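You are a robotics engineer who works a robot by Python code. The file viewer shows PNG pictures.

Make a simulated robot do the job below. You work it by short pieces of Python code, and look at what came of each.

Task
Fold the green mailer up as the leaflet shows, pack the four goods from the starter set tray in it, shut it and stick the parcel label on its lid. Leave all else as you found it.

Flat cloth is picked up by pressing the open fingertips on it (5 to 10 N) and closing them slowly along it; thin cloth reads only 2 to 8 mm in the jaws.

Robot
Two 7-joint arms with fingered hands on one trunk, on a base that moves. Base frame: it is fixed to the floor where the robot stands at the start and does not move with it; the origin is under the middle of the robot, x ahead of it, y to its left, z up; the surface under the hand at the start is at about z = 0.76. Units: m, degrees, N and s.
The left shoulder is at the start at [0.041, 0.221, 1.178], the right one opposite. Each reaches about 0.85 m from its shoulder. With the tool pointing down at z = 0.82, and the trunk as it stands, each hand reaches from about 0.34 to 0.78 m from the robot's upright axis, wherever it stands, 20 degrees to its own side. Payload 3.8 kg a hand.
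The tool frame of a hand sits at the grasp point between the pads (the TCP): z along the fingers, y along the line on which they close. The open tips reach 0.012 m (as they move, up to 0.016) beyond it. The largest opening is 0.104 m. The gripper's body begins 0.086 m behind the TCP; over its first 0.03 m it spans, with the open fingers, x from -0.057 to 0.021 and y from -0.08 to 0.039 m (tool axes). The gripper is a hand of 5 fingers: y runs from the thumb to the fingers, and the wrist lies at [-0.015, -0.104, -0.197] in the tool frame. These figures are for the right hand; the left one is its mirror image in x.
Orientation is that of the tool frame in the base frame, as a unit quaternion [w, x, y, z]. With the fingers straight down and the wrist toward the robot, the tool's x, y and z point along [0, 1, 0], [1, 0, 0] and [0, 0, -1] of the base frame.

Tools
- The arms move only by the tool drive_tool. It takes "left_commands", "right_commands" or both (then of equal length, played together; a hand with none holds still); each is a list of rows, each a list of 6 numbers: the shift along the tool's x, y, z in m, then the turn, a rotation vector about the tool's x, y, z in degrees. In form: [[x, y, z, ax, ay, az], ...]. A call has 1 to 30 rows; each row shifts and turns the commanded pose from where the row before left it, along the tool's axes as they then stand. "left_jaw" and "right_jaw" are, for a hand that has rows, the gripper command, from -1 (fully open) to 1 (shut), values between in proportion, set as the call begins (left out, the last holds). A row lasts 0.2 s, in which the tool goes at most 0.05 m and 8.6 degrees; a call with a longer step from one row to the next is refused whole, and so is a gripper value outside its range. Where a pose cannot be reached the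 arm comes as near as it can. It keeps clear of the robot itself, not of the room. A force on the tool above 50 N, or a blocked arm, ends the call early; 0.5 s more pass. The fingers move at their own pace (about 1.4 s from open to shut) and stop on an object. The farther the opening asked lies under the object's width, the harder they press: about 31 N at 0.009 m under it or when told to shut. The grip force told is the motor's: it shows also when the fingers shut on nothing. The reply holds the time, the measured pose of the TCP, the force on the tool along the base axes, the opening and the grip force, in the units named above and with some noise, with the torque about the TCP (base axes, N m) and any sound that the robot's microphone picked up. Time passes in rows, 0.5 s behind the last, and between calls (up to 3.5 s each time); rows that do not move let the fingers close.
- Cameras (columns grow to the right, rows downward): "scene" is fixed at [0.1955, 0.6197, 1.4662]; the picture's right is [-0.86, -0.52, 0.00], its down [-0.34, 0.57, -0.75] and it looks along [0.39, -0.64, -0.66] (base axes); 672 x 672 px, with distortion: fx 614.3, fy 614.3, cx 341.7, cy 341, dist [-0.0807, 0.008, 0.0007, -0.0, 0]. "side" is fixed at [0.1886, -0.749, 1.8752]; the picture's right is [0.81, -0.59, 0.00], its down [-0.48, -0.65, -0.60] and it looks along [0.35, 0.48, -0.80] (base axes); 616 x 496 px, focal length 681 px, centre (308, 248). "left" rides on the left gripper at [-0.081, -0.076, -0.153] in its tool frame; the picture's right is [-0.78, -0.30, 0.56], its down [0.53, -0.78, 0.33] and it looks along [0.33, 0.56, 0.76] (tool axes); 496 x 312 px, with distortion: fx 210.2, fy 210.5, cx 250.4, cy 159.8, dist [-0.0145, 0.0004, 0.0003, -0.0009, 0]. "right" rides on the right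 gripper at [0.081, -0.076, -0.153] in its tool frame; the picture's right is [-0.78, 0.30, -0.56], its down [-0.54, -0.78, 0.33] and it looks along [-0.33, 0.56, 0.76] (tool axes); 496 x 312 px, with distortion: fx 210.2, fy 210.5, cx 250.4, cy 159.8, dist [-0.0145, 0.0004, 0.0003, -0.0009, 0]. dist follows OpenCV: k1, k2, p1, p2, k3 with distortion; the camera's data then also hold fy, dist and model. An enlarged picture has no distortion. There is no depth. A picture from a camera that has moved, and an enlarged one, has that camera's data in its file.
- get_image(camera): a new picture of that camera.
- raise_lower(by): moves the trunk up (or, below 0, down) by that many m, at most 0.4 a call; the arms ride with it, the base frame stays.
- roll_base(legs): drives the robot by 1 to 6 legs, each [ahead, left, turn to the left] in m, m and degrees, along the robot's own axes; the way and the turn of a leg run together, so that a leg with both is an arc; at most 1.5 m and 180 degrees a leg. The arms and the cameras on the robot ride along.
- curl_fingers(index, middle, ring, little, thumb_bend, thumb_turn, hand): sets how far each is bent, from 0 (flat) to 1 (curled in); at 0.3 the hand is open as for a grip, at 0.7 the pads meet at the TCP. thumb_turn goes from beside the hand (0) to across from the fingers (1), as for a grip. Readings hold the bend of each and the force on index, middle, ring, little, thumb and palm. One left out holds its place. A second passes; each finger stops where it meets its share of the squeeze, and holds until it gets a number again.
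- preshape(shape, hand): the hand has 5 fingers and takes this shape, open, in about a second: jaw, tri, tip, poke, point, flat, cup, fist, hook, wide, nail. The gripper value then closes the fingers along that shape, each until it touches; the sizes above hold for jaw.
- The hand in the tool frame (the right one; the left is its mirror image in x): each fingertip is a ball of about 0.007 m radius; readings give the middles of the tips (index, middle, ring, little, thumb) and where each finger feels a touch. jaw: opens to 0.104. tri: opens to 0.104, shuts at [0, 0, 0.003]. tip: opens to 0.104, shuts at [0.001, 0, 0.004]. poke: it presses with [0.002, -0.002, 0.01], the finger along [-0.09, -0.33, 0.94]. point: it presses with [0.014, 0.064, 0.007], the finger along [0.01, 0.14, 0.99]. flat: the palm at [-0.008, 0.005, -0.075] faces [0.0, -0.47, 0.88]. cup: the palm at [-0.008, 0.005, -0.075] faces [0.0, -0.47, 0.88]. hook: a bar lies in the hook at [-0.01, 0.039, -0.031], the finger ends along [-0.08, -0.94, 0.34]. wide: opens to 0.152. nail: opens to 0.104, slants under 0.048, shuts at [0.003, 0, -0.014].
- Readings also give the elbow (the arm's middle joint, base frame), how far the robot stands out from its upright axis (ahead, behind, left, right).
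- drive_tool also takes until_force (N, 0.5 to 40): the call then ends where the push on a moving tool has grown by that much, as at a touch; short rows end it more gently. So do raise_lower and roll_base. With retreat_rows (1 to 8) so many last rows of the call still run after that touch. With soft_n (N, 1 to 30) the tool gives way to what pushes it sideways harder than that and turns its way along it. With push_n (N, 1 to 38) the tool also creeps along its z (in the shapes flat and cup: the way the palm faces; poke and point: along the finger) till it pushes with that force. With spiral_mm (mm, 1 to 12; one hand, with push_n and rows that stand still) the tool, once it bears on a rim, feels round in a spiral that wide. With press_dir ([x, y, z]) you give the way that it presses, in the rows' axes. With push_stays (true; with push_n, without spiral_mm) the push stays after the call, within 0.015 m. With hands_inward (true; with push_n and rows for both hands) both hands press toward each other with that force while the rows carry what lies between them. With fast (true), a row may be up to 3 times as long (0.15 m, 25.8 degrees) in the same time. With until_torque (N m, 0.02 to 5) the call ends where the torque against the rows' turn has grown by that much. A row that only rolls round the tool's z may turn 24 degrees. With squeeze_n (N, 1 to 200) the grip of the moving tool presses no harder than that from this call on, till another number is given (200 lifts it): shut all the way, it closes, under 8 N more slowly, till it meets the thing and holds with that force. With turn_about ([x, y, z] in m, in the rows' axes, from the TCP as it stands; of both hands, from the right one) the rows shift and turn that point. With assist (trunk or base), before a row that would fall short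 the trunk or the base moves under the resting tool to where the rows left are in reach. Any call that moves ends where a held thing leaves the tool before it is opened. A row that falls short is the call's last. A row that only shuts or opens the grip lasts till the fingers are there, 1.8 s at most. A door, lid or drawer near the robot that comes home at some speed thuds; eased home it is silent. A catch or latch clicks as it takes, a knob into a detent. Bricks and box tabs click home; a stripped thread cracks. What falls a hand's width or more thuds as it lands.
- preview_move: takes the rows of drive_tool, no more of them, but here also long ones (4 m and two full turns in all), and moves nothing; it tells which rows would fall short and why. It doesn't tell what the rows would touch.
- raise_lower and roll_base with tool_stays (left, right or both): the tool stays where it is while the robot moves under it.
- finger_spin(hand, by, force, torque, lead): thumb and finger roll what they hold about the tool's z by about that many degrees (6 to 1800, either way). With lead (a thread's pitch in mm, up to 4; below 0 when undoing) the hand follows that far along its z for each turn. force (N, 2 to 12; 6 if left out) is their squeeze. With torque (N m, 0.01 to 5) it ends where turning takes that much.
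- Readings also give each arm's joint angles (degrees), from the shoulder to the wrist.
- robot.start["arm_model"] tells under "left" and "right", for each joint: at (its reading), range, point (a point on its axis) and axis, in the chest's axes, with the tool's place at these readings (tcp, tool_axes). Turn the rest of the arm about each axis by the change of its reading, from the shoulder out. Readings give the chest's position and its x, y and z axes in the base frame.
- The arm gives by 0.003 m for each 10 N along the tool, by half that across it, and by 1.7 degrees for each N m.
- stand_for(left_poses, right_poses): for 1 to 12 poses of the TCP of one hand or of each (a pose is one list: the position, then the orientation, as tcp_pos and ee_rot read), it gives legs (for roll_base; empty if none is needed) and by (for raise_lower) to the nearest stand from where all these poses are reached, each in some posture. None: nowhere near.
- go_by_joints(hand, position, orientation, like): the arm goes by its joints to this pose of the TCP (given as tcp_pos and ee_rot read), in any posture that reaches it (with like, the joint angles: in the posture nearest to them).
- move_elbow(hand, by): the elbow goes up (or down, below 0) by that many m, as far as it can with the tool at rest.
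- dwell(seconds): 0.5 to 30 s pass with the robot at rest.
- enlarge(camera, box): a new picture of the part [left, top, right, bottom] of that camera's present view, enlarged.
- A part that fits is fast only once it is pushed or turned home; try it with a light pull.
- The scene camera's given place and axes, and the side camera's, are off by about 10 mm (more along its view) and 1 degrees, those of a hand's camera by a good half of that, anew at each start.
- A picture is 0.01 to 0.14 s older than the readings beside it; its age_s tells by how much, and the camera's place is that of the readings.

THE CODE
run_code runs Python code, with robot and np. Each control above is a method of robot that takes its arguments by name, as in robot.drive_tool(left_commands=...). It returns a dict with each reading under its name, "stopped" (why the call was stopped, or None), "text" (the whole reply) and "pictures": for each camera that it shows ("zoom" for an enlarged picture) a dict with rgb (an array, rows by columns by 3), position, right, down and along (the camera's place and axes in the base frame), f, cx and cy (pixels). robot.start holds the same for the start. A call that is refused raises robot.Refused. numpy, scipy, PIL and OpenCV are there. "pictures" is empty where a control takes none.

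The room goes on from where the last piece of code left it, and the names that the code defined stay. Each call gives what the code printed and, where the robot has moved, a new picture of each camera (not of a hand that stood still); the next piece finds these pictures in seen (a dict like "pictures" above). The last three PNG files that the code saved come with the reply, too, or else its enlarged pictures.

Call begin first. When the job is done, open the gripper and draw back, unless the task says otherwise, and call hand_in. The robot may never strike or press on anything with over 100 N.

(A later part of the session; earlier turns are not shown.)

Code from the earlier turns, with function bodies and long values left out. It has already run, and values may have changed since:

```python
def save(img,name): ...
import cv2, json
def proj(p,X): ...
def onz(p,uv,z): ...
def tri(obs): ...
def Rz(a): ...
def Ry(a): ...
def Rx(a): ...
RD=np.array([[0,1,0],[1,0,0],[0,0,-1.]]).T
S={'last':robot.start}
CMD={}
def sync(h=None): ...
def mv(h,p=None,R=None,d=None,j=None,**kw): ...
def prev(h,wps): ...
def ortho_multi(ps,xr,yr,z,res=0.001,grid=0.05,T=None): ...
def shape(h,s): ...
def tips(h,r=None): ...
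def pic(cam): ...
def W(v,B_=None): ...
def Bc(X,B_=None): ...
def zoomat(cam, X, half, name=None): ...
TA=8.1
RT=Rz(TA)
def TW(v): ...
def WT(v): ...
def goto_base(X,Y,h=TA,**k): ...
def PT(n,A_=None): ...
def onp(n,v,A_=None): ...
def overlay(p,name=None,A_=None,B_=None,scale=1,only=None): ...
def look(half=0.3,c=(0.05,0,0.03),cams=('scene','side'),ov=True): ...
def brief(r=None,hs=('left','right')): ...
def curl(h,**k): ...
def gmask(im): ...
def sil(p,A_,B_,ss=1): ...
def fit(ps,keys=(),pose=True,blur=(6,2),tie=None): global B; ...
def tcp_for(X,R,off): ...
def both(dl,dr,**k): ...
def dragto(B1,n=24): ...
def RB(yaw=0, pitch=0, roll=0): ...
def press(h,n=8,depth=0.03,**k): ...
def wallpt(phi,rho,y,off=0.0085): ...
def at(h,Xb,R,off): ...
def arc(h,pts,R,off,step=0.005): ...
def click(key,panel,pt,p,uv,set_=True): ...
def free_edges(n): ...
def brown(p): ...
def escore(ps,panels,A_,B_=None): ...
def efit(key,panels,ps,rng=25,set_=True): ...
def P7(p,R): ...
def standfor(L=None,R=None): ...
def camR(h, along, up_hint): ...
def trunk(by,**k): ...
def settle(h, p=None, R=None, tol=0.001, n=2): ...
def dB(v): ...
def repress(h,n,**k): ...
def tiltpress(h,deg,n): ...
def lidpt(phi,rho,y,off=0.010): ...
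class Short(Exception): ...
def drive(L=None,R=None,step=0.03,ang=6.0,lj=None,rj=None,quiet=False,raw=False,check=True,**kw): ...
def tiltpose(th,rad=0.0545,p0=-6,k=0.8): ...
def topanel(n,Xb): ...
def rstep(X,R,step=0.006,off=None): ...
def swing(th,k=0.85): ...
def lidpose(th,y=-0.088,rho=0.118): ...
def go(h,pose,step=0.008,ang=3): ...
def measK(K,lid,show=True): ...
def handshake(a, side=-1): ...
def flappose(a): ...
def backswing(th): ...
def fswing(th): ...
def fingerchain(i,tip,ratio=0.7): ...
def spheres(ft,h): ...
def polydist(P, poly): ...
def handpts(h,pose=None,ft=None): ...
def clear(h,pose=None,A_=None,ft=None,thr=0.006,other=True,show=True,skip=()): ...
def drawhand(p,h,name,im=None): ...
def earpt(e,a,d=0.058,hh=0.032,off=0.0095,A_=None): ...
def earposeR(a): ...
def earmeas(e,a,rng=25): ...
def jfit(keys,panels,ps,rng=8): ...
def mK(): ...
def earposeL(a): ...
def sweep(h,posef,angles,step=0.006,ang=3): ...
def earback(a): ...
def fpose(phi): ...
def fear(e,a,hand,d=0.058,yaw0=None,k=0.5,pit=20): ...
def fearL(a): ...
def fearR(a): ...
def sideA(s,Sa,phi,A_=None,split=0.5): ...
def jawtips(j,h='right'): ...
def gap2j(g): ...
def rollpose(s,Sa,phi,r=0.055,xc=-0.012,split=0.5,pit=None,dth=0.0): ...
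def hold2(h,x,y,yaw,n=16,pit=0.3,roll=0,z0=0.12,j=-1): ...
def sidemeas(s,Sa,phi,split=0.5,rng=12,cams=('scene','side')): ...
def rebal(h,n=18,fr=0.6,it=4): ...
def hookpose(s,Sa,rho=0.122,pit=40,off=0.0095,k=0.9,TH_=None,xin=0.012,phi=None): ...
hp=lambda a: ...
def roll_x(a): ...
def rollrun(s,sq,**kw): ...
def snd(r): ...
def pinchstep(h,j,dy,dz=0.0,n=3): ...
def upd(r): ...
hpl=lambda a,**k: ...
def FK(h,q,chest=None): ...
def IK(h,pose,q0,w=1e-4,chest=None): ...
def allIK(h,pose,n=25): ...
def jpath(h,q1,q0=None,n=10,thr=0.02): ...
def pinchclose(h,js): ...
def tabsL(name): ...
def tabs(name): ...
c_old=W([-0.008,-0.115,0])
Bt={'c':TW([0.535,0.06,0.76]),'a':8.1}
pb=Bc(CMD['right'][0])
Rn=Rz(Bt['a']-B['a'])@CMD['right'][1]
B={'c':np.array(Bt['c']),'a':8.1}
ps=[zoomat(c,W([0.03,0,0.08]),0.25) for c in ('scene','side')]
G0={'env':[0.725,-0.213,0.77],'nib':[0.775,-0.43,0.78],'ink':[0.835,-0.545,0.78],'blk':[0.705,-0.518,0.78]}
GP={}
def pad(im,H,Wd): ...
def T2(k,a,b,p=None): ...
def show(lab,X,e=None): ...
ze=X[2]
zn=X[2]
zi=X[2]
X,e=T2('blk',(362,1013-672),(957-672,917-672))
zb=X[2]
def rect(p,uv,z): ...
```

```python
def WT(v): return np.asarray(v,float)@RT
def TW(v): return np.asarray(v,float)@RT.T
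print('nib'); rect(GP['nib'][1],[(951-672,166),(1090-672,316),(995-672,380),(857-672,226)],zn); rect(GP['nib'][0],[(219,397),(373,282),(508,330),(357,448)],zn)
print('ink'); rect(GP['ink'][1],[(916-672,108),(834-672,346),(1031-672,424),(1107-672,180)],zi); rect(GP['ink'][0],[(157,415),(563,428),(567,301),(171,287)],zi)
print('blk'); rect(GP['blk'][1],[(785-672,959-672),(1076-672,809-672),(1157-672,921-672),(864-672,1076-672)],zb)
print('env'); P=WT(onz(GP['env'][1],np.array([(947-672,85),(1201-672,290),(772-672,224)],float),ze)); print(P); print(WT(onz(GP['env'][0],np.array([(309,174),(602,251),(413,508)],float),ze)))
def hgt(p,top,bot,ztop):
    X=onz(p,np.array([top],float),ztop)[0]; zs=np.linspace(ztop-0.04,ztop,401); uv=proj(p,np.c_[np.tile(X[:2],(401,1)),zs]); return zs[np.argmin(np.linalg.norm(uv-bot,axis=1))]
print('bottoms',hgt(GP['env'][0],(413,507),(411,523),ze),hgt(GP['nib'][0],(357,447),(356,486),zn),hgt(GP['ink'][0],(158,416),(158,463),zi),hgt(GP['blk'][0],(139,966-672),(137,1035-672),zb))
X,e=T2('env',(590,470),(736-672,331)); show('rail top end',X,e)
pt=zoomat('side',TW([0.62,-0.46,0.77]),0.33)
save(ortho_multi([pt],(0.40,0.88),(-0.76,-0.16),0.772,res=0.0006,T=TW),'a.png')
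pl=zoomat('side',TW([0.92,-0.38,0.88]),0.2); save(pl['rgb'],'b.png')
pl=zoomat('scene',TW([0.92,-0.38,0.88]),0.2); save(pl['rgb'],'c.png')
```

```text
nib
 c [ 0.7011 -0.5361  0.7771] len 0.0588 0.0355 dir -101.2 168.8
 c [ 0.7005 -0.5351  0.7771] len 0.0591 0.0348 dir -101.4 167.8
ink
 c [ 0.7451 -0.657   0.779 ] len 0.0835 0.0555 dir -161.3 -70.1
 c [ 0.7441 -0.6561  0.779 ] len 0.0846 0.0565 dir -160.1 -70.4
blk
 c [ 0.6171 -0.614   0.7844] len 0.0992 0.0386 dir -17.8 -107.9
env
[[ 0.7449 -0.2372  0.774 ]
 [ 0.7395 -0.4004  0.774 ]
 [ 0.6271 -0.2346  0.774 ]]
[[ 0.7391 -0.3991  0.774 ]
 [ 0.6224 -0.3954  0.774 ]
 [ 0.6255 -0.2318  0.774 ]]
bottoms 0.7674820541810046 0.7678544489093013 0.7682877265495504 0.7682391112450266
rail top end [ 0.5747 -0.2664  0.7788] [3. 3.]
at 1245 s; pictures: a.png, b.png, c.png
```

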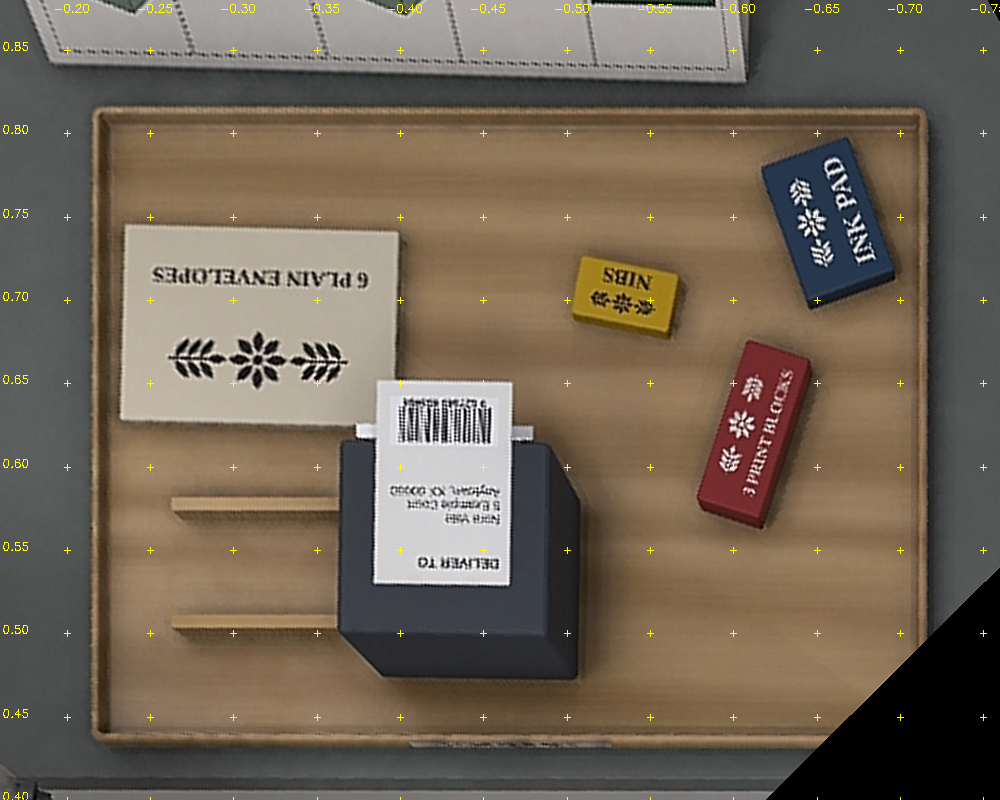

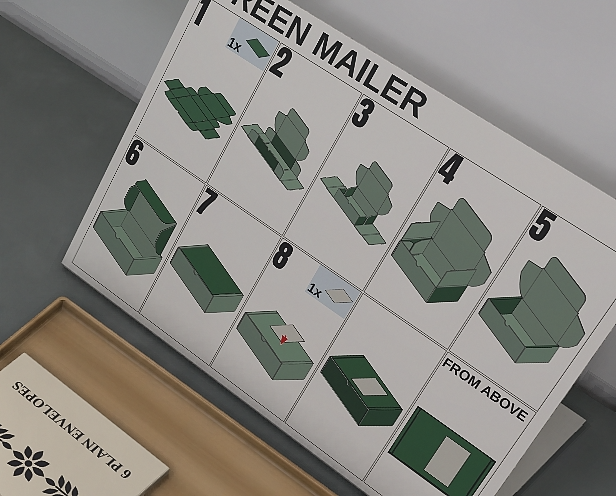

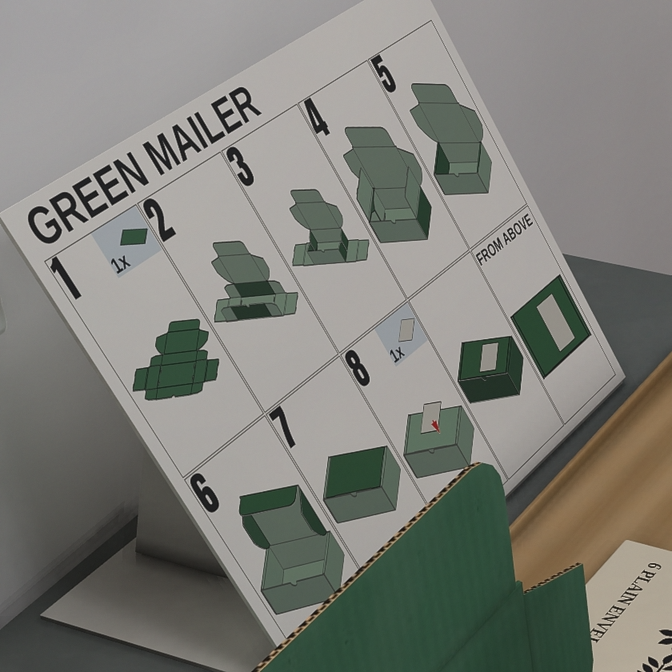

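```python
def RTf(yaw=0,pitch=0,roll=0): return Rz(TA+yaw)@Ry(-pitch)@Rx(roll)@RD
def basepos(): 
    x,y,a=S['last']['robot x, y, heading']; return WT([x,y,0])
bp=basepos(); print(bp,S['last']['left_joint angles'],S['last']['right_joint angles'])
park=(TW([bp[0]+0.27,bp[1]+0.46,0.95]),RTf(-45,5))
print(prev('left',[park])[:200])
drive(L=[park])
shape('right','wide')
for j in (-1,-0.75,-0.5,-0.35):
    r=upd(robot.drive_tool(right_commands=[[0]*6]*4,right_jaw=j)); print(j,r['right_width'],r['right_fingertips'],r['right_bend'])
pz=zoomat('scene',CMD['right'][0]+[0,0,0.05],0.12); save(pz['rgb'],'a.png')
```

```text
[-0.0046  0.0975  0.    ] [68.4, 82.9, -47.3, 112.1, -58.2, 81.3, 118.2] [72.0, 57.2, -45.1, 117.7, -71.8, 85.0, 139.7]
every row is in reach
left fingertips at the last pose, as now bent (base frame): [[0.199, 0.571, 0.948], [0.21, 0.584, 0.948], [0.219, 0.597, 0.952], [0.229, 0.608, 0.965], [0.166, 0.603, 0.945]]
L box [-286.1  489.1  190. ] err [-0.6 -0.3  0. ] 0.1d Fbox [-0.  -0.3  0.3] w 0.0327 ff [0.0, 0.1, 0.1, 0.0, 0.1, 0.0]
right wide bend [0.14, 0.19, 0.16, 0.04, 0.0, 1.0] tips [[0.006, 0.0816, -0.0137], [-0.0111, 0.0793, -0.0095], [-0.0279, 0.0804, -0.0141], [-0.0455, 0.0738, -0.0341], [-0.0006, -0.0832, -0.0125]]
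-1 0.1509 [[0.0073, 0.0833, -0.014], [-0.0112, 0.0831, -0.0139], [-0.0279, 0.0829, -0.017], [-0.0451, 0.0756, -0.0364], [0.0005, -0.0839, -0.0147]] [0.14, 0.16, 0.13, 0.0, 0.0, 1.0]
-0.75 0.1311 [[0.0062, 0.0732, -0.0052], [-0.0114, 0.0737, -0.0052], [-0.0285, 0.074, -0.0089], [-0.0424, 0.0665, -0.0272], [0.0011, -0.0728, -0.0062]] [0.21, 0.22, 0.2, 0.15, 0.0, 1.0]
-0.5 0.1142 [[0.0061, 0.0627, -0.0001], [-0.0106, 0.0636, 0.0008], [-0.0261, 0.0647, -0.0018], [-0.0426, 0.0618, -0.0219], [0.0005, -0.0652, -0.0006]] [0.28, 0.28, 0.27, 0.24, 0.17, 0.97]
-0.35 0.0961 [[0.006, 0.0561, 0.0038], [-0.0108, 0.0575, 0.0035], [-0.0271, 0.0594, 0.0002], [-0.0421, 0.0548, -0.0167], [0.0001, -0.0586, 0.002]] [0.32, 0.31, 0.3, 0.34, 0.35, 0.97]
at 1255 s; pictures: scene, right, left, side, a.png
```

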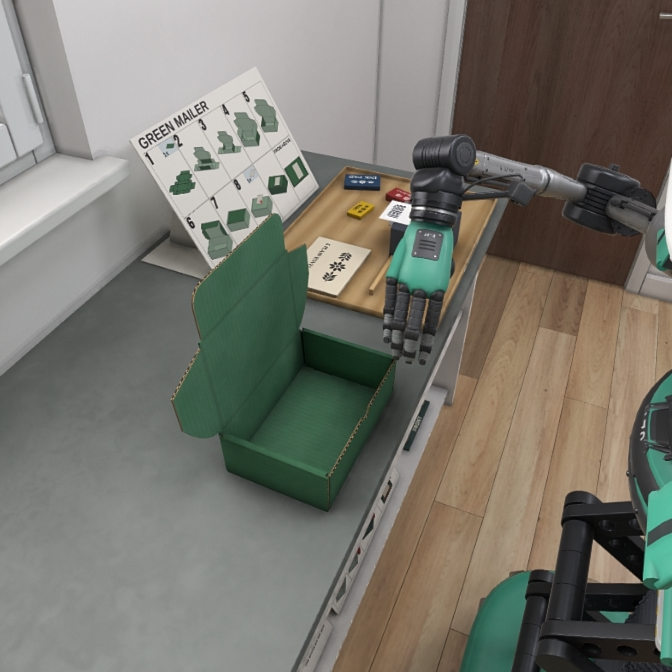

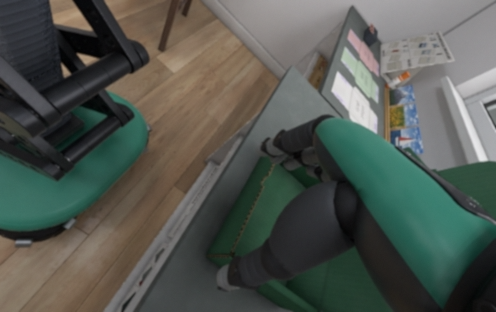

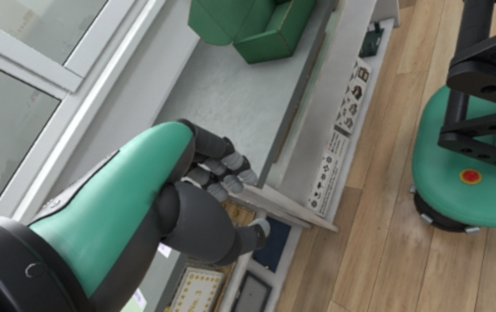

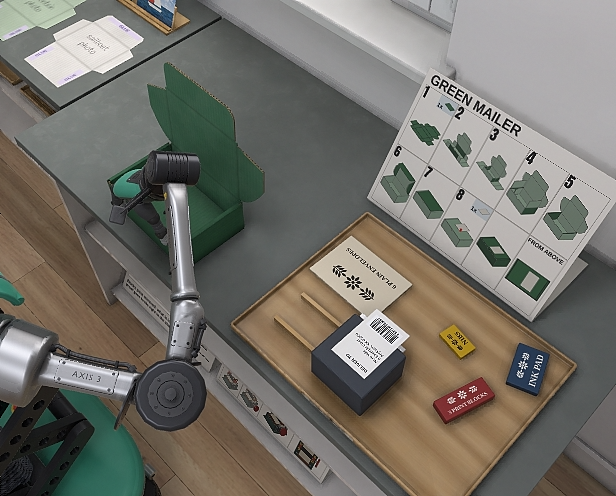

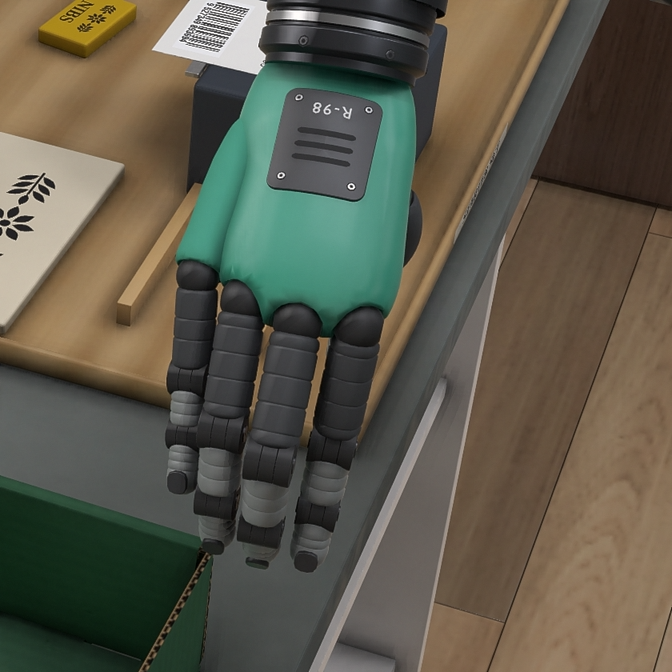

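```python
goto_base(0.11,-0.10)
Re=RTf(-1.6,0)
envc=np.array([0.6835,-0.317]); ed=np.array([np.cos(np.radians(88.4)),np.sin(np.radians(88.4))])
gp=envc+ed*0.057
print(gp)
print(prev('right',[(TW([*gp,0.88]),Re),(TW([*gp,0.775]),Re)])[:200])
drive(R=[(TW([*gp,0.90]),Re)],rj=-0.68); sync('right')
drive(R=[(TW([*gp,0.805]),Re)],step=0.02)
print(S['last']['right_fingertips']); print(WT(tips('right')))
def ovl(p,polys,name,pts=None):
    im=np.ascontiguousarray(p['rgb']).copy()
    for P in polys: cv2.polylines(im,[np.round(proj(p,P)).astype(np.int32)],True,(255,0,255),1,cv2.LINE_AA)
    if pts is not None:
        for uv in proj(p,pts): cv2.circle(im,(int(round(uv[0])),int(round(uv[1]))),3,(0,255,255),-1)
    if name: save(im,name)
    return im
def rectpts(c,l,w,d,z):
    u=np.array([np.cos(np.radians(d)),np.sin(np.radians(d))]); v=np.array([-u[1],u[0]])
    return TW([[*(np.array(c)+a*u*l/2+b*v*w/2),z] for a,b in ((1,1),(1,-1),(-1,-1),(-1,1))])
EP=rectpts(envc,0.162,0.114,88.4,0.7735)
tp=tips('right'); tp2=tp.copy(); tp2[:,2]=0.7735
for c,n in (('scene','a.png'),('side','b.png'),('right','c.png')):
    p=zoomat(c,TW([*gp,0.78]),0.11) if c!='right' else pic('right'); ovl(p,[EP],n,np.vstack([tp,tp2]))
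```

```text
base [0.1228, -0.0869, 8.1] None
[ 0.6851 -0.26  ]
right hand would fall short: row 1, 2 (row 1: joint 5, 7 at its end (1 is at the shoulder); short by 0.039 m and 23.0 degrees; another posture of the arm reaches the last pose; with assist the robot l
Traceback (most recent call last):
  File "code159", line 7, in <module>
    drive(R=[(TW([*gp,0.90]),Re)],rj=-0.68); sync('right')
    ~~~~~^^^^^^^^^^^^^^^^^^^^^^^^^^^^^^^^^^
  File "code45", line 16, in drive
    if 'fall short' in t: raise Short(t.split('fingertips')[0][:500])
                          ^^^^^^^^^^^^^^^^^^^^^^^^^^^^^^^^^^^^^^^^^^^
Short: right hand would fall short: row 14, 15, 16, 17 (row 14: joint 5, 7 at its end (1 is at the shoulder); short by 0.01 m and 6.0 degrees; another posture of the arm reaches the last pose; with assist the robot looks for a place from which the rows are in reach)
right
at 1260 s; pictures: scene, right, left, side
```

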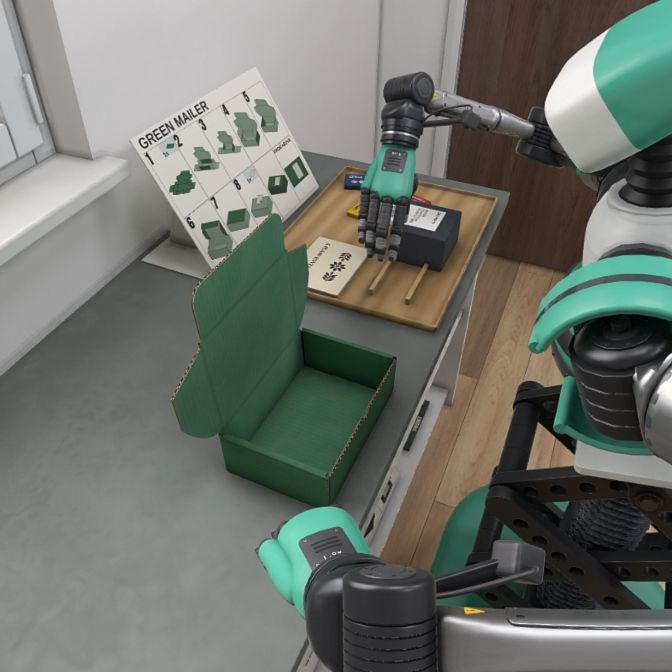

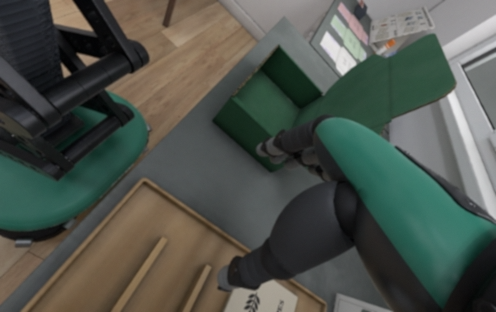

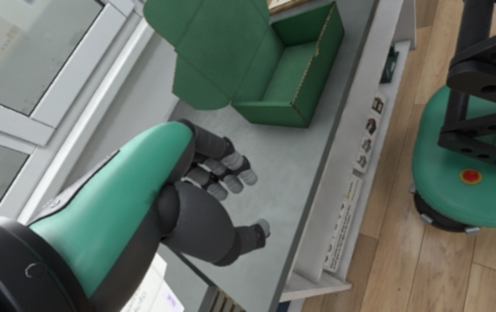

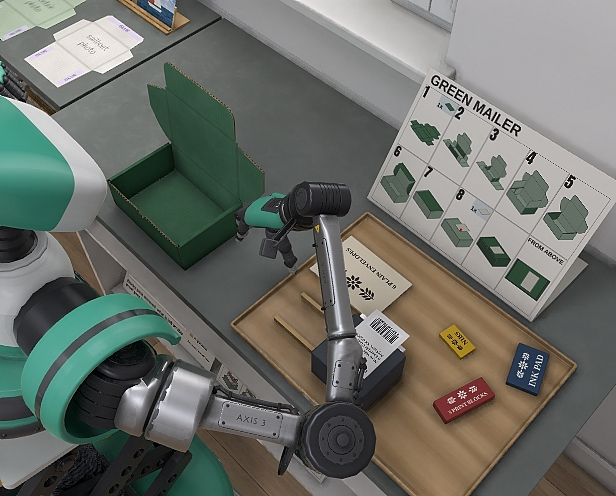

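```python
hov=(TW([*gp,0.93]),Re)
for q in sorted(allIK('right',hov,14),key=lambda q:q[2]): print(np.round(q),np.round(WT(FK('right',q)[2][3]),2))
q1,e=IK('right',hov,np.array([70,45,-45,90,-20,-60,50.])); print(np.round(q1),e)
jp=jpath('right',q1)
print([np.round(WT(p[0]),2).tolist() for p in jp])
print(prev('right',jp+[(TW([*gp,0.775]),Re)])[:200])
```

```text
[100.  51. -77. 110.  60. -81.  60.] [ 0.39 -0.53  1.07]
[ 93.  50. -69. 110.  57. -85.  58.] [ 0.39 -0.53  1.05]
[ 85.  47. -59. 110.  52. -89.  55.] [ 0.39 -0.52  1.02]
[  62.   29.  -29.  110.   31. -105.   37.] [ 0.4  -0.45  0.92]
[  60.   27.  -27.  110.   29. -106.   35.] [ 0.4  -0.44  0.91]
[  58.   21.  -23.  110.   23. -108.   30.] [ 0.4  -0.42  0.9 ]
[  51.   -7.   -4.  110.   -9. -112.    3.] [ 0.38 -0.28  0.86]
[ -23.  147.   34.  111.  -92.   43. -107.] [ 0.35 -0.47  1.26]
[ -23.  147.   34.  111.  -92.   43. -107.] [ 0.35 -0.47  1.26]
[-29. 141.  41. 110.  83. -49.  72.] [ 0.36 -0.49  1.24]
[-66. 128.  86. 110.  65. -74.  64.] [ 0.38 -0.54  1.11]
[  66.   34.  -35.  110.   37. -102.   42.] 2.0593467952143637e-06
[ 0.008 -0.216  0.224] wrist [ 0.56 -0.33  1.13] elb [ 0.35 -0.55  0.99]   clr: 
[ 0.03  -0.168  0.298] wrist [ 0.56 -0.32  1.13] elb [ 0.36 -0.54  0.99]   clr: 
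[ 0.066 -0.152  0.372] wrist [ 0.56 -0.31  1.13] elb [ 0.36 -0.54  0.98]   clr: 
[ 0.116 -0.166  0.427] wrist [ 0.56 -0.31  1.13] elb [ 0.37 -0.53  0.98]   clr: 
[ 0.173 -0.199  0.447] wrist [ 0.57 -0.3   1.13] elb [ 0.38 -0.52  0.97]   clr: 
[ 0.225 -0.238  0.428] wrist [ 0.57 -0.3   1.13] elb [ 0.38 -0.51  0.96]   clr: 
[ 0.256 -0.272  0.374] wrist [ 0.57 -0.29  1.13] elb [ 0.39 -0.5   0.96]   clr: 
[ 0.256 -0.294  0.3  ] wrist [ 0.58 -0.28  1.13] elb [ 0.39 -0.49  0.95]   clr: 
[ 0.221 -0.306  0.226] wrist [ 0.58 -0.28  1.13] elb [ 0.39 -0.48  0.95]   clr: 
[ 0.157 -0.316  0.17 ] wrist [ 0.58 -0.27  1.13] elb [ 0.4  -0.47  0.94]   clr: 
[[0.54, -0.16, 0.98], [0.56, -0.11, 1.06], [0.6, -0.09, 1.13], [0.65, -0.11, 1.19], [0.7, -0.14, 1.21], [0.75, -0.18, 1.19], [0.79, -0.22, 1.13], [0.78, -0.24, 1.06], [0.75, -0.25, 0.99], [0.69, -0.26, 0.93]]
every row is in reach
right fingertips at the last pose, as now bent (base frame): [[0.769, -0.149, 0.77], [0.773, -0.166, 0.77], [0.776, -0.182, 0.774], [0.775, -0.198, 0.792], [0.656, -0.168, 0.772]
at 1262 s; pictures: scene, side
```

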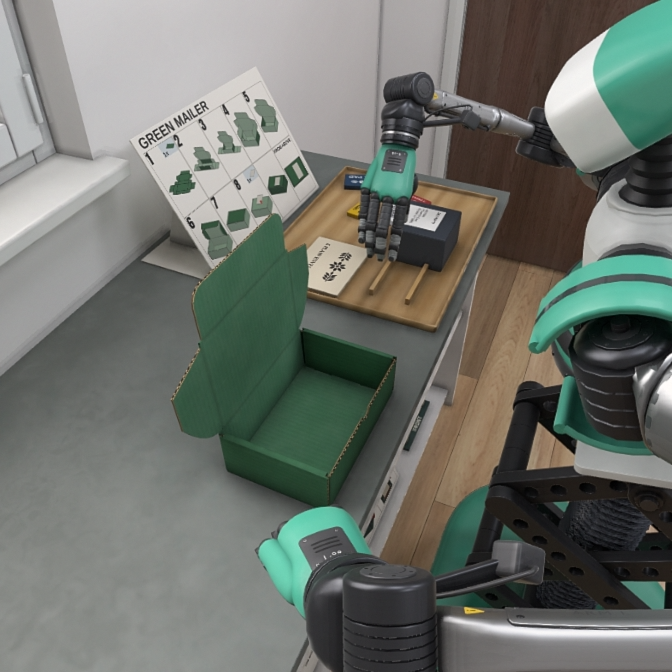

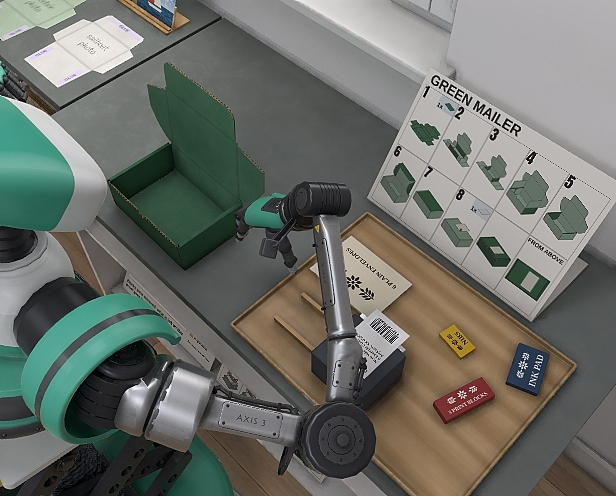

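```python
drive(R=jp,step=0.04,ang=8); sync('right'); print(S['last']['right_joint angles'],WT(S['last']['right_elbow']))
trunk(0.07,tool_stays='both')
r=upd(robot.move_elbow(hand='right',by=0.09)); sync('right'); print(r['right_joint angles'],WT(r['right_elbow']))
drive(R=[(TW([*gp,0.86]),Re)],rj=-0.68); sync('right'); print(WT(S['last']['right_elbow']))
drive(R=[(TW([*gp,0.805]),Re)],step=0.02); print(WT(S['last']['right_elbow']))
print(S['last']['right_fingertips']); print(WT(tips('right')))
def ovl(p,polys,name,pts=None):
    im=np.ascontiguousarray(p['rgb']).copy()
    for P in polys: cv2.polylines(im,[np.round(proj(p,P)).astype(np.int32)],True,(255,0,255),1,cv2.LINE_AA)
    if pts is not None:
        for uv in proj(p,pts): cv2.circle(im,(int(round(uv[0])),int(round(uv[1]))),3,(0,255,255),-1)
    if name: save(im,name)
    return im
def rectpts(c,l,w,d,z):
    u=np.array([np.cos(np.radians(d)),np.sin(np.radians(d))]); v=np.array([-u[1],u[0]])
    return TW([[*(np.array(c)+a*u*l/2+b*v*w/2),z] for a,b in ((1,1),(1,-1),(-1,-1),(-1,1))])
EP=rectpts(envc,0.162,0.114,88.4,0.7735)
tp=tips('right'); tp2=tp.copy(); tp2[:,2]=0.7735
for c,n in (('scene','a.png'),('side','b.png'),('right','c.png')):
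    p=zoomat(c,TW([*gp,0.78]),0.11) if c!='right' else pic('right'); ovl(p,[EP],n,np.vstack([tp,tp2]))
```

```text
R box [ 157.1 -315.4  168.7] err [-0.4  0.5 -1.3] 0.2d Fbox [ 0.5 -0.1  0. ] w 0.0961 ff [0.0, 0.0, 0.0, 0.1, 0.1, 0.1]
[114.2, 52.1, -93.6, 110.7, 65.2, -74.5, 64.0] [ 0.3828 -0.5337  1.109 ]
chest [ 0.1205 -0.1016  1.1549] [-0.23, 0.227] None
[128.2, 39.9, -131.6, 105.0, 68.4, -49.0, 76.7] [ 0.3734 -0.4919  1.2537]
R box [ 156.8 -315.1   97.9] err [-0.7  0.7 -2.1] 0.2d Fbox [-0.9 -0.9  0.2] w 0.1287 ff [0.0, 0.0, 0.0, 0.0, 0.0, 0.0]
[ 0.3866 -0.5015  1.1889]
R box [ 156.6 -314.4   44.9] err [-1.   1.4 -0.1] 0.6d Fbox [0.8 0.  0.1] w 0.1287 ff [0.0, 0.0, 0.0, 0.1, 0.1, 0.1]
[ 0.3974 -0.4897  1.1655]
[[0.0059, 0.0704, -0.0044], [-0.0107, 0.0707, -0.0028], [-0.0272, 0.072, -0.0071], [-0.0426, 0.0677, -0.0266], [0.0001, -0.0709, -0.0055]]
[[ 0.7549 -0.255   0.8088]
 [ 0.7546 -0.2716  0.8072]
 [ 0.7554 -0.2881  0.8116]
 [ 0.7507 -0.3033  0.8312]
 [ 0.6135 -0.256   0.8109]]
at 1278 s; pictures: scene, right, side, a.png, b.png, c.png
```

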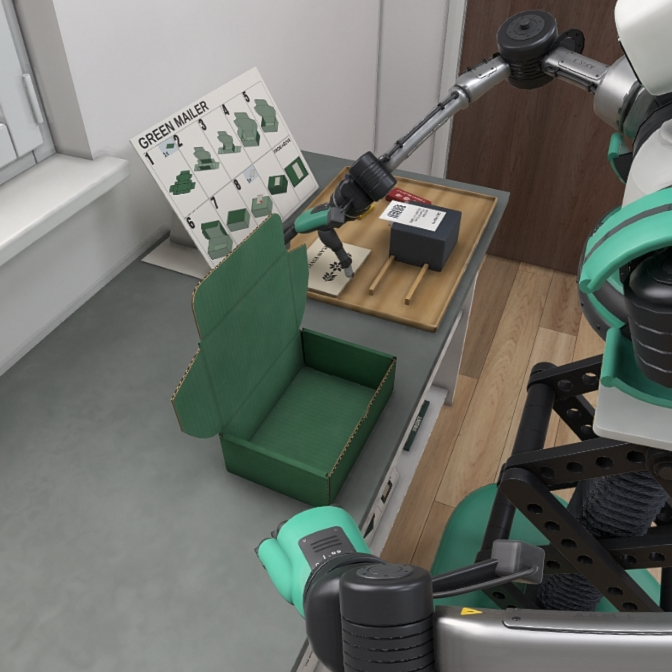

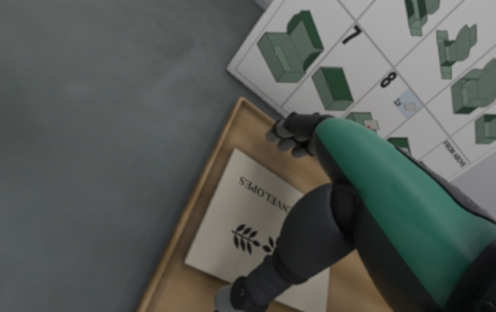

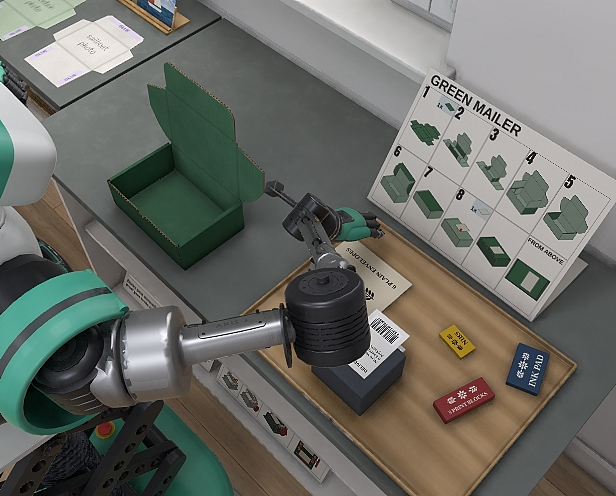

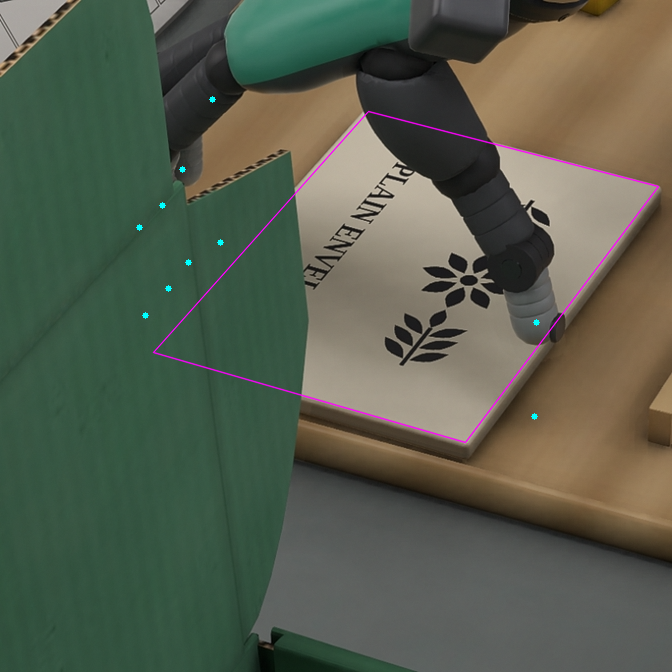

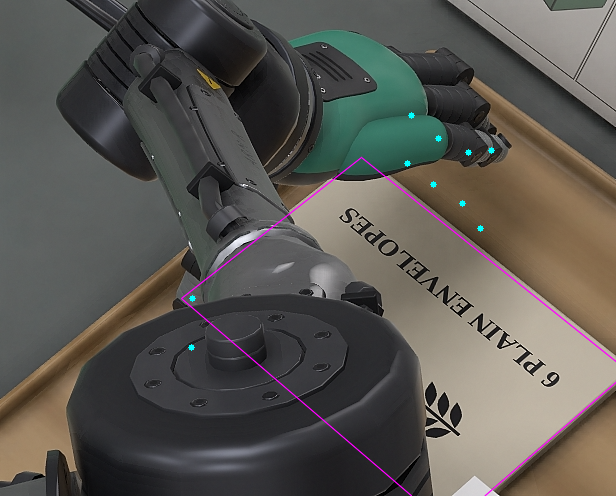

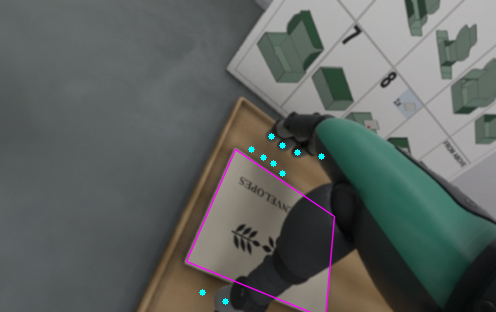

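```python
ftw=np.array([[0.0061,0.0657,-0.0015],[-0.0106,0.0666,-0.0006],[-0.0261,0.0677,-0.003],[-0.0426,0.064,-0.023],[0.0005,-0.067,-0.002]])
ENVt=np.array([[x,y,z] for x in (0.024,-0.138) for y in (-0.057,0.057) for z in (0.002,0.008)])
for pit,rl,x,z in ((0,32,-0.006,0.083),(6,30,-0.003,0.085),(6,32,-0.003,0.088),(10,30,-0.002,0.088)):
    P=(W([x,0.03,z]),RB(0,pit,rl)); E=Bc(ENVt@P[1].T+P[0])
    print(pit,rl,'env min',np.round(E.min(0),3),'max',np.round(E.max(0),3)); clear('right',P,ft=ftw,thr=0.008)
P=(W([-0.003,0.03,0.085]),RB(0,6,30))
print(prev('right',[(TW([*gp,0.93]),Re),(TW([0.52,-0.18,0.95]),RB(0,6,10)),(W([-0.02,0.03,0.19]),P[1]),P])[:300])
```

```text
0 32 env min [-0.063 -0.086  0.003] max [0.051 0.055 0.094]
   clr: F/th3 1 lid/mid2 4 lid/mid3 4 K/ring3 7 K/mid3 8 lid/ring3 8
6 30 env min [-0.061 -0.089  0.004] max [0.062 0.055 0.101]
   clr: F/th3 0 lid/mid2 3 lid/mid3 3 lid/ring3 4 K/ring3 5 lid/ring2 8
6 32 env min [-0.061 -0.086  0.003] max [0.062 0.055 0.105]
   clr: F/th3 2 lid/mid2 3 lid/mid3 3 lid/ring3 4 K/ring3 6 lid/ring2 8
10 30 env min [-0.06  -0.089  0.003] max [0.067 0.055 0.108]
   clr: F/th3 1 lid/ring3 4 lid/mid2 4 lid/mid3 4
every row is in reach
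right fingertips at the last pose, as now bent (base frame): [[0.587, 0.176, 0.861], [0.59, 0.162, 0.851], [0.594, 0.147, 0.846], [0.591, 0.123, 0.855], [0.448, 0.155, 0.845]]
at 1278 s; pictures: scene, side
```

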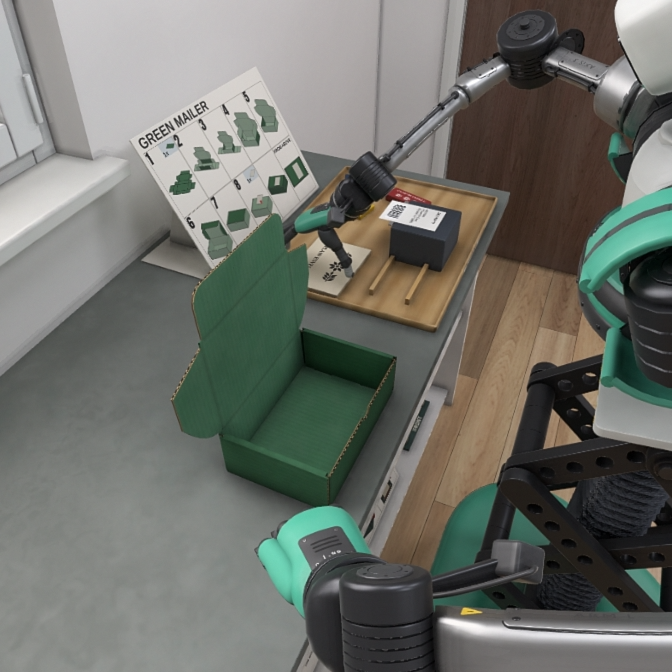

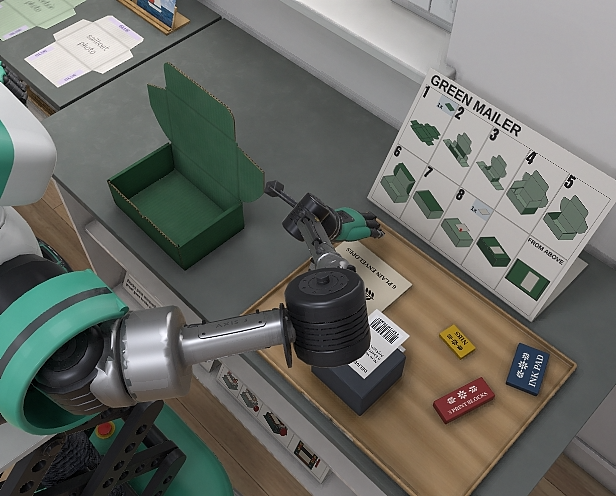

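```python
Re=RTf(-1.6,0.7)
drive(R=[(TW([gp[0]+0.0008,gp[1],0.785]),Re)],step=0.01,rj=-0.64)
r=mv('right',d=[0,0,-0.02],step=0.002,until_force=2.5); print(r.get('right_touch'), WT(tips('right')))
r=upd(robot.drive_tool(right_commands=[[0]*6]*3,push_n=3)); sync('right'); brief(r,('right',))
r=upd(robot.drive_tool(right_commands=[[0]*6]*9,push_n=3,right_jaw=-0.2,squeeze_n=7)); sync('right'); brief(r,('right',)); print(r['right_gripper_force'],r.get('right_touch')); print(WT(tips('right')))
p=pic('right'); ovl(p,[EP],'a.png')
p=zoomat('scene',TW([0.63,-0.26,0.78]),0.06); save(p['rgb'],'b.png')
```

```text
R box [ 158.7 -316.4   26. ] err [ 0.5 -0.5  1. ] 0.8d Fbox [ 0.2  0.2 -0.3] w 0.1244 ff [0.0, 0.0, 0.0, 0.0, 0.0, 0.0]
R box [ 159.4 -316.3   11.4] err [0. 0. 0.] 0.0d Fbox [-1.4  0.3  0.6] w 0.1242 ff [0.0, 0.4, 0.0, 0.0, 0.0, 0.1]
  >> stopped in row 10 (right hand): the force on the tool changed by as much as was asked; the commanded pose now lies on the row's line, as far along as the tool got
[None, [-0.0068, 0.0729, 0.0056], None, None, None] [[ 0.7566 -0.2571  0.7764]
 [ 0.7555 -0.2734  0.7743]
 [ 0.7557 -0.2904  0.7779]
 [ 0.752  -0.3057  0.7977]
 [ 0.6184 -0.2579  0.7753]]
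R box [ 158.2 -315.9   10.1] err [0. 0. 0.] 0.0d Fbox [-0.9 -0.2  2. ] w 0.1241 ff [0.0, 2.5, 0.0, 0.0, 0.3, 0.0]
R box [ 159.6 -315.7   13.1] err [0. 0. 0.] 0.0d Fbox [-0.4 -0.4  2.7] w 0.1082 ff [5.6, 2.8, 0.8, 0.0, 7.4, 0.0]
5.0 [[0.0058, 0.059, 0.0004], [-0.0091, 0.0672, 0.0078], [-0.0279, 0.0589, -0.0001], None, [0.0002, -0.0594, -0.0004]]
[[ 0.7509 -0.256   0.7734]
 [ 0.7516 -0.2727  0.7729]
 [ 0.75   -0.2904  0.7756]
 [ 0.7388 -0.3052  0.7918]
 [ 0.6222 -0.2576  0.7733]]
at 1284 s; pictures: scene, right, side, a.png, b.png
```

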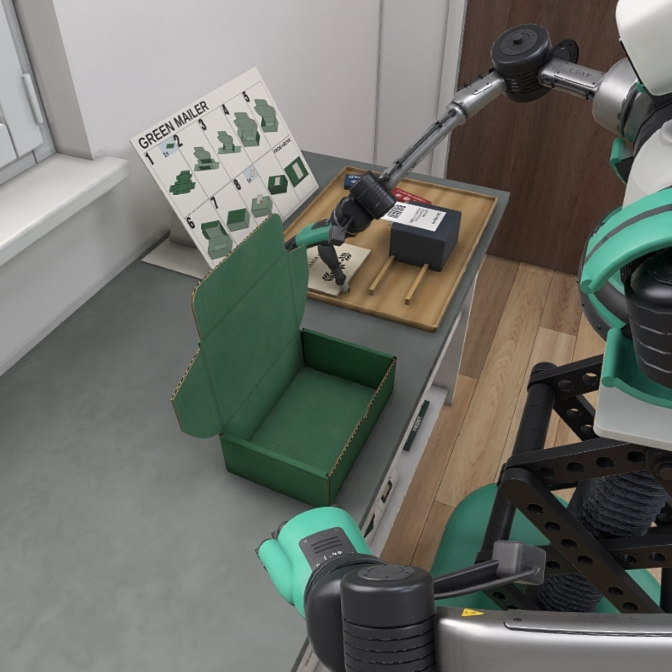

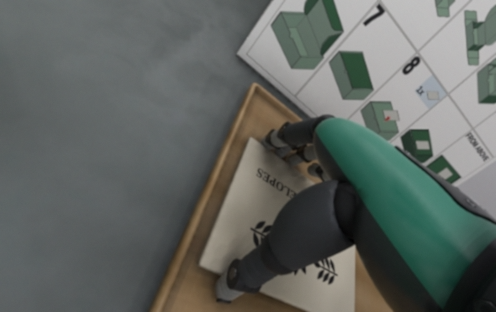

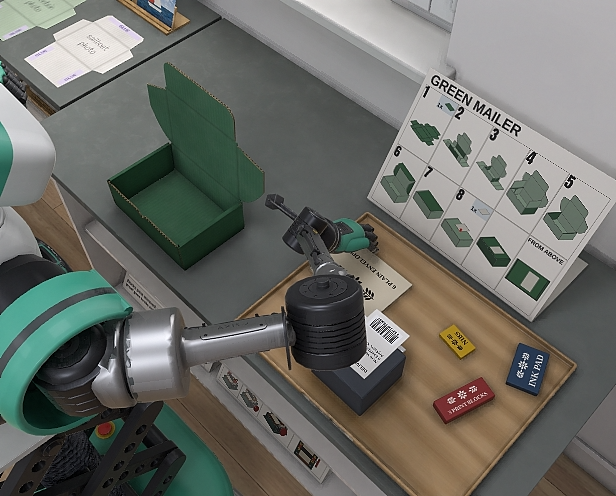

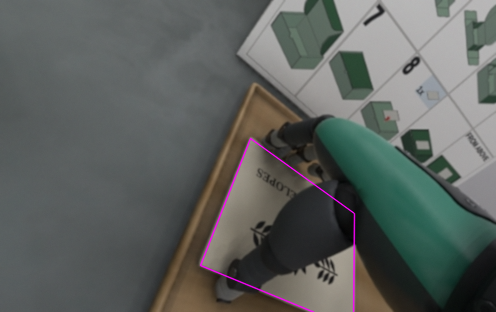

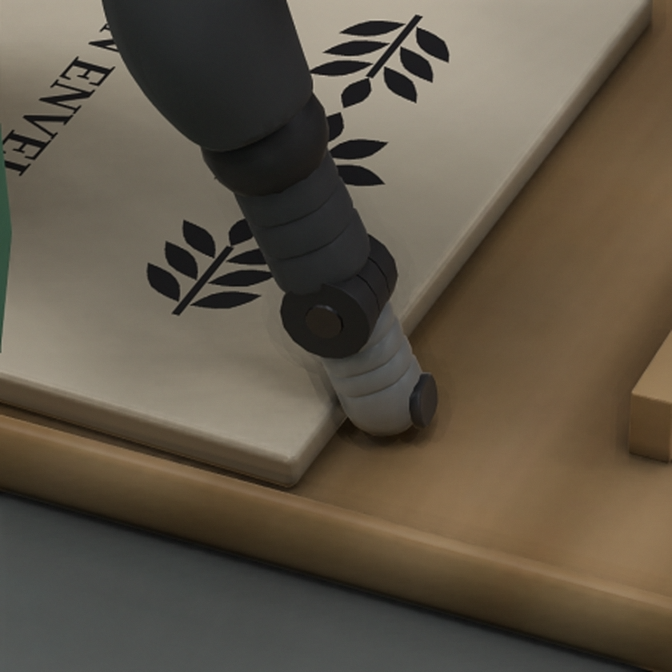

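```python
r=mv('right',d=[0,0,0.022],step=0.003); print(r['right_gripper_force'],r.get('right_touch'))
p=zoomat('scene',TW([0.66,-0.31,0.79]),0.11); ovl(p,[EP,EP+[0,0,0.02]],'a.png')
p=zoomat('side',TW([0.68,-0.34,0.79]),0.11); ovl(p,[EP,EP+[0,0,0.02]],'b.png')
```

```text
R box [ 159.7 -316.7   36.8] err [ 0.2 -0.9  1.7] 0.3d Fbox [-0.8  0.2  0. ] w 0.1077 ff [6.0, 1.3, 0.0, 0.0, 7.7, 0.0]
6.9 [[0.0072, 0.0586, 0.0026], [-0.0111, 0.0595, 0.0039], None, None, [0.0003, -0.0579, 0.0004]]
at 1286 s; pictures: scene, right, side, a.png, b.png
```

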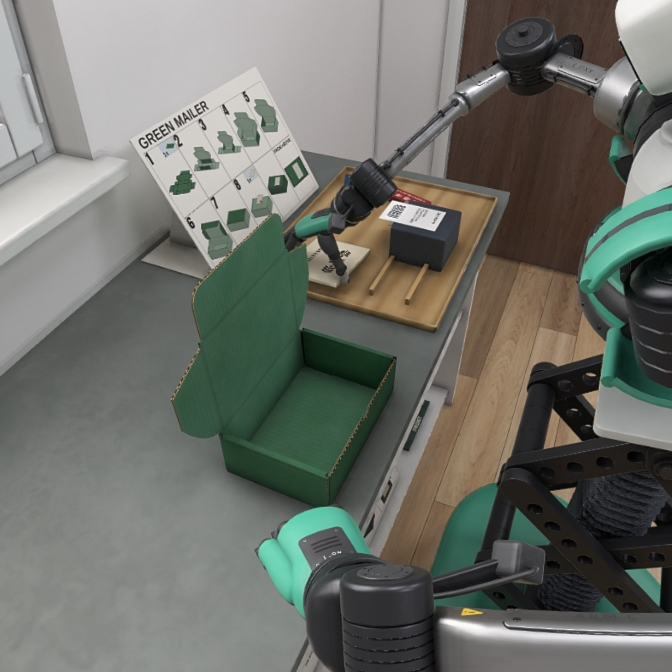

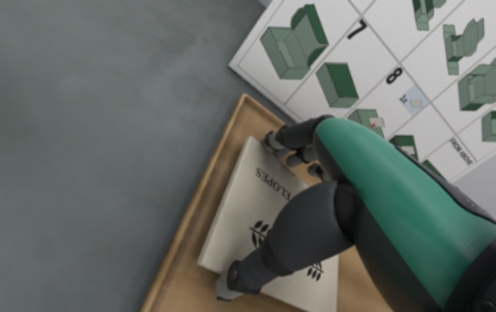

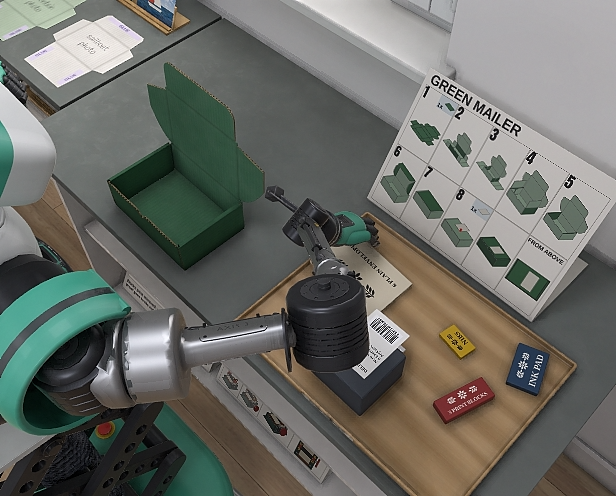

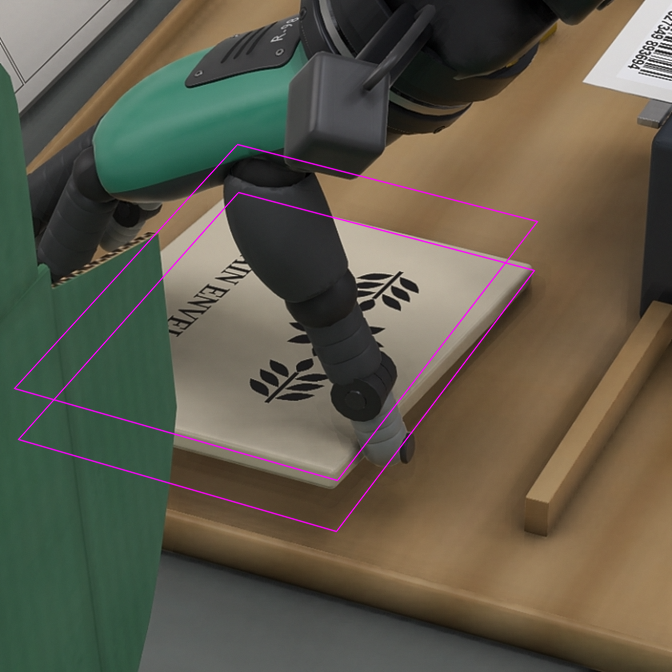

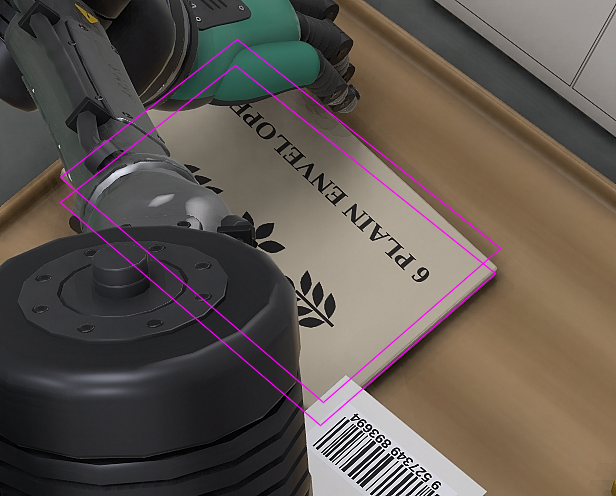

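```python
mv('right',d=TW([0,0.021,0]),step=0.003)
r=mv('right',d=[0,0,-0.0125],step=0.002,until_force=2.5); print(WT(tips('right')))
r=upd(robot.drive_tool(right_commands=[[0]*6]*4,right_jaw=-0.66)); sync('right')
mv('right',d=[0,0,0.03],step=0.01)
p1=zoomat('scene',TW([0.66,-0.29,0.78]),0.11); save(p1['rgb'],'a.png')
p2=pic('right'); save(p2['rgb'],'c.png')
p3=zoomat('side',TW([0.68,-0.32,0.78]),0.11); save(p3['rgb'],'b.png')
```

```text
R box [ 157.8 -306.9   34.4] err [0. 0. 0.] 0.0d Fbox [ 0.   0.  -0.9] w 0.0941 ff [0.0, 0.0, 0.1, 0.1, 0.0, 0.0]
  >> stopped in row 5 (right hand): the held thing left the tool; the commanded pose is now the measured one
R box [ 157.8 -307.1   24.5] err [0. 0. 0.] 0.0d Fbox [-0.3  0.3  2.3] w 0.0896 ff [0.0, 0.9, 0.0, 0.0, 0.0, 0.0]
  >> stopped in row 7 (right hand): the force on the tool changed by as much as was asked; the commanded pose now lies on the row's line, as far along as the tool got
[[ 0.7391 -0.2474  0.7816]
 [ 0.7386 -0.2634  0.7811]
 [ 0.7375 -0.2802  0.784 ]
 [ 0.7353 -0.2962  0.8023]
 [ 0.6317 -0.2493  0.7811]]
R box [ 157.7 -306.7   55.3] err [-0.3 -0.6 -0.4] 0.2d Fbox [-0.5 -0.9 -0.6] w 0.1262 ff [0.0, 0.0, 0.1, 0.0, 0.0, 0.0]
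at 1292 s; pictures: scene, right, side, a.png, c.png, b.png
```

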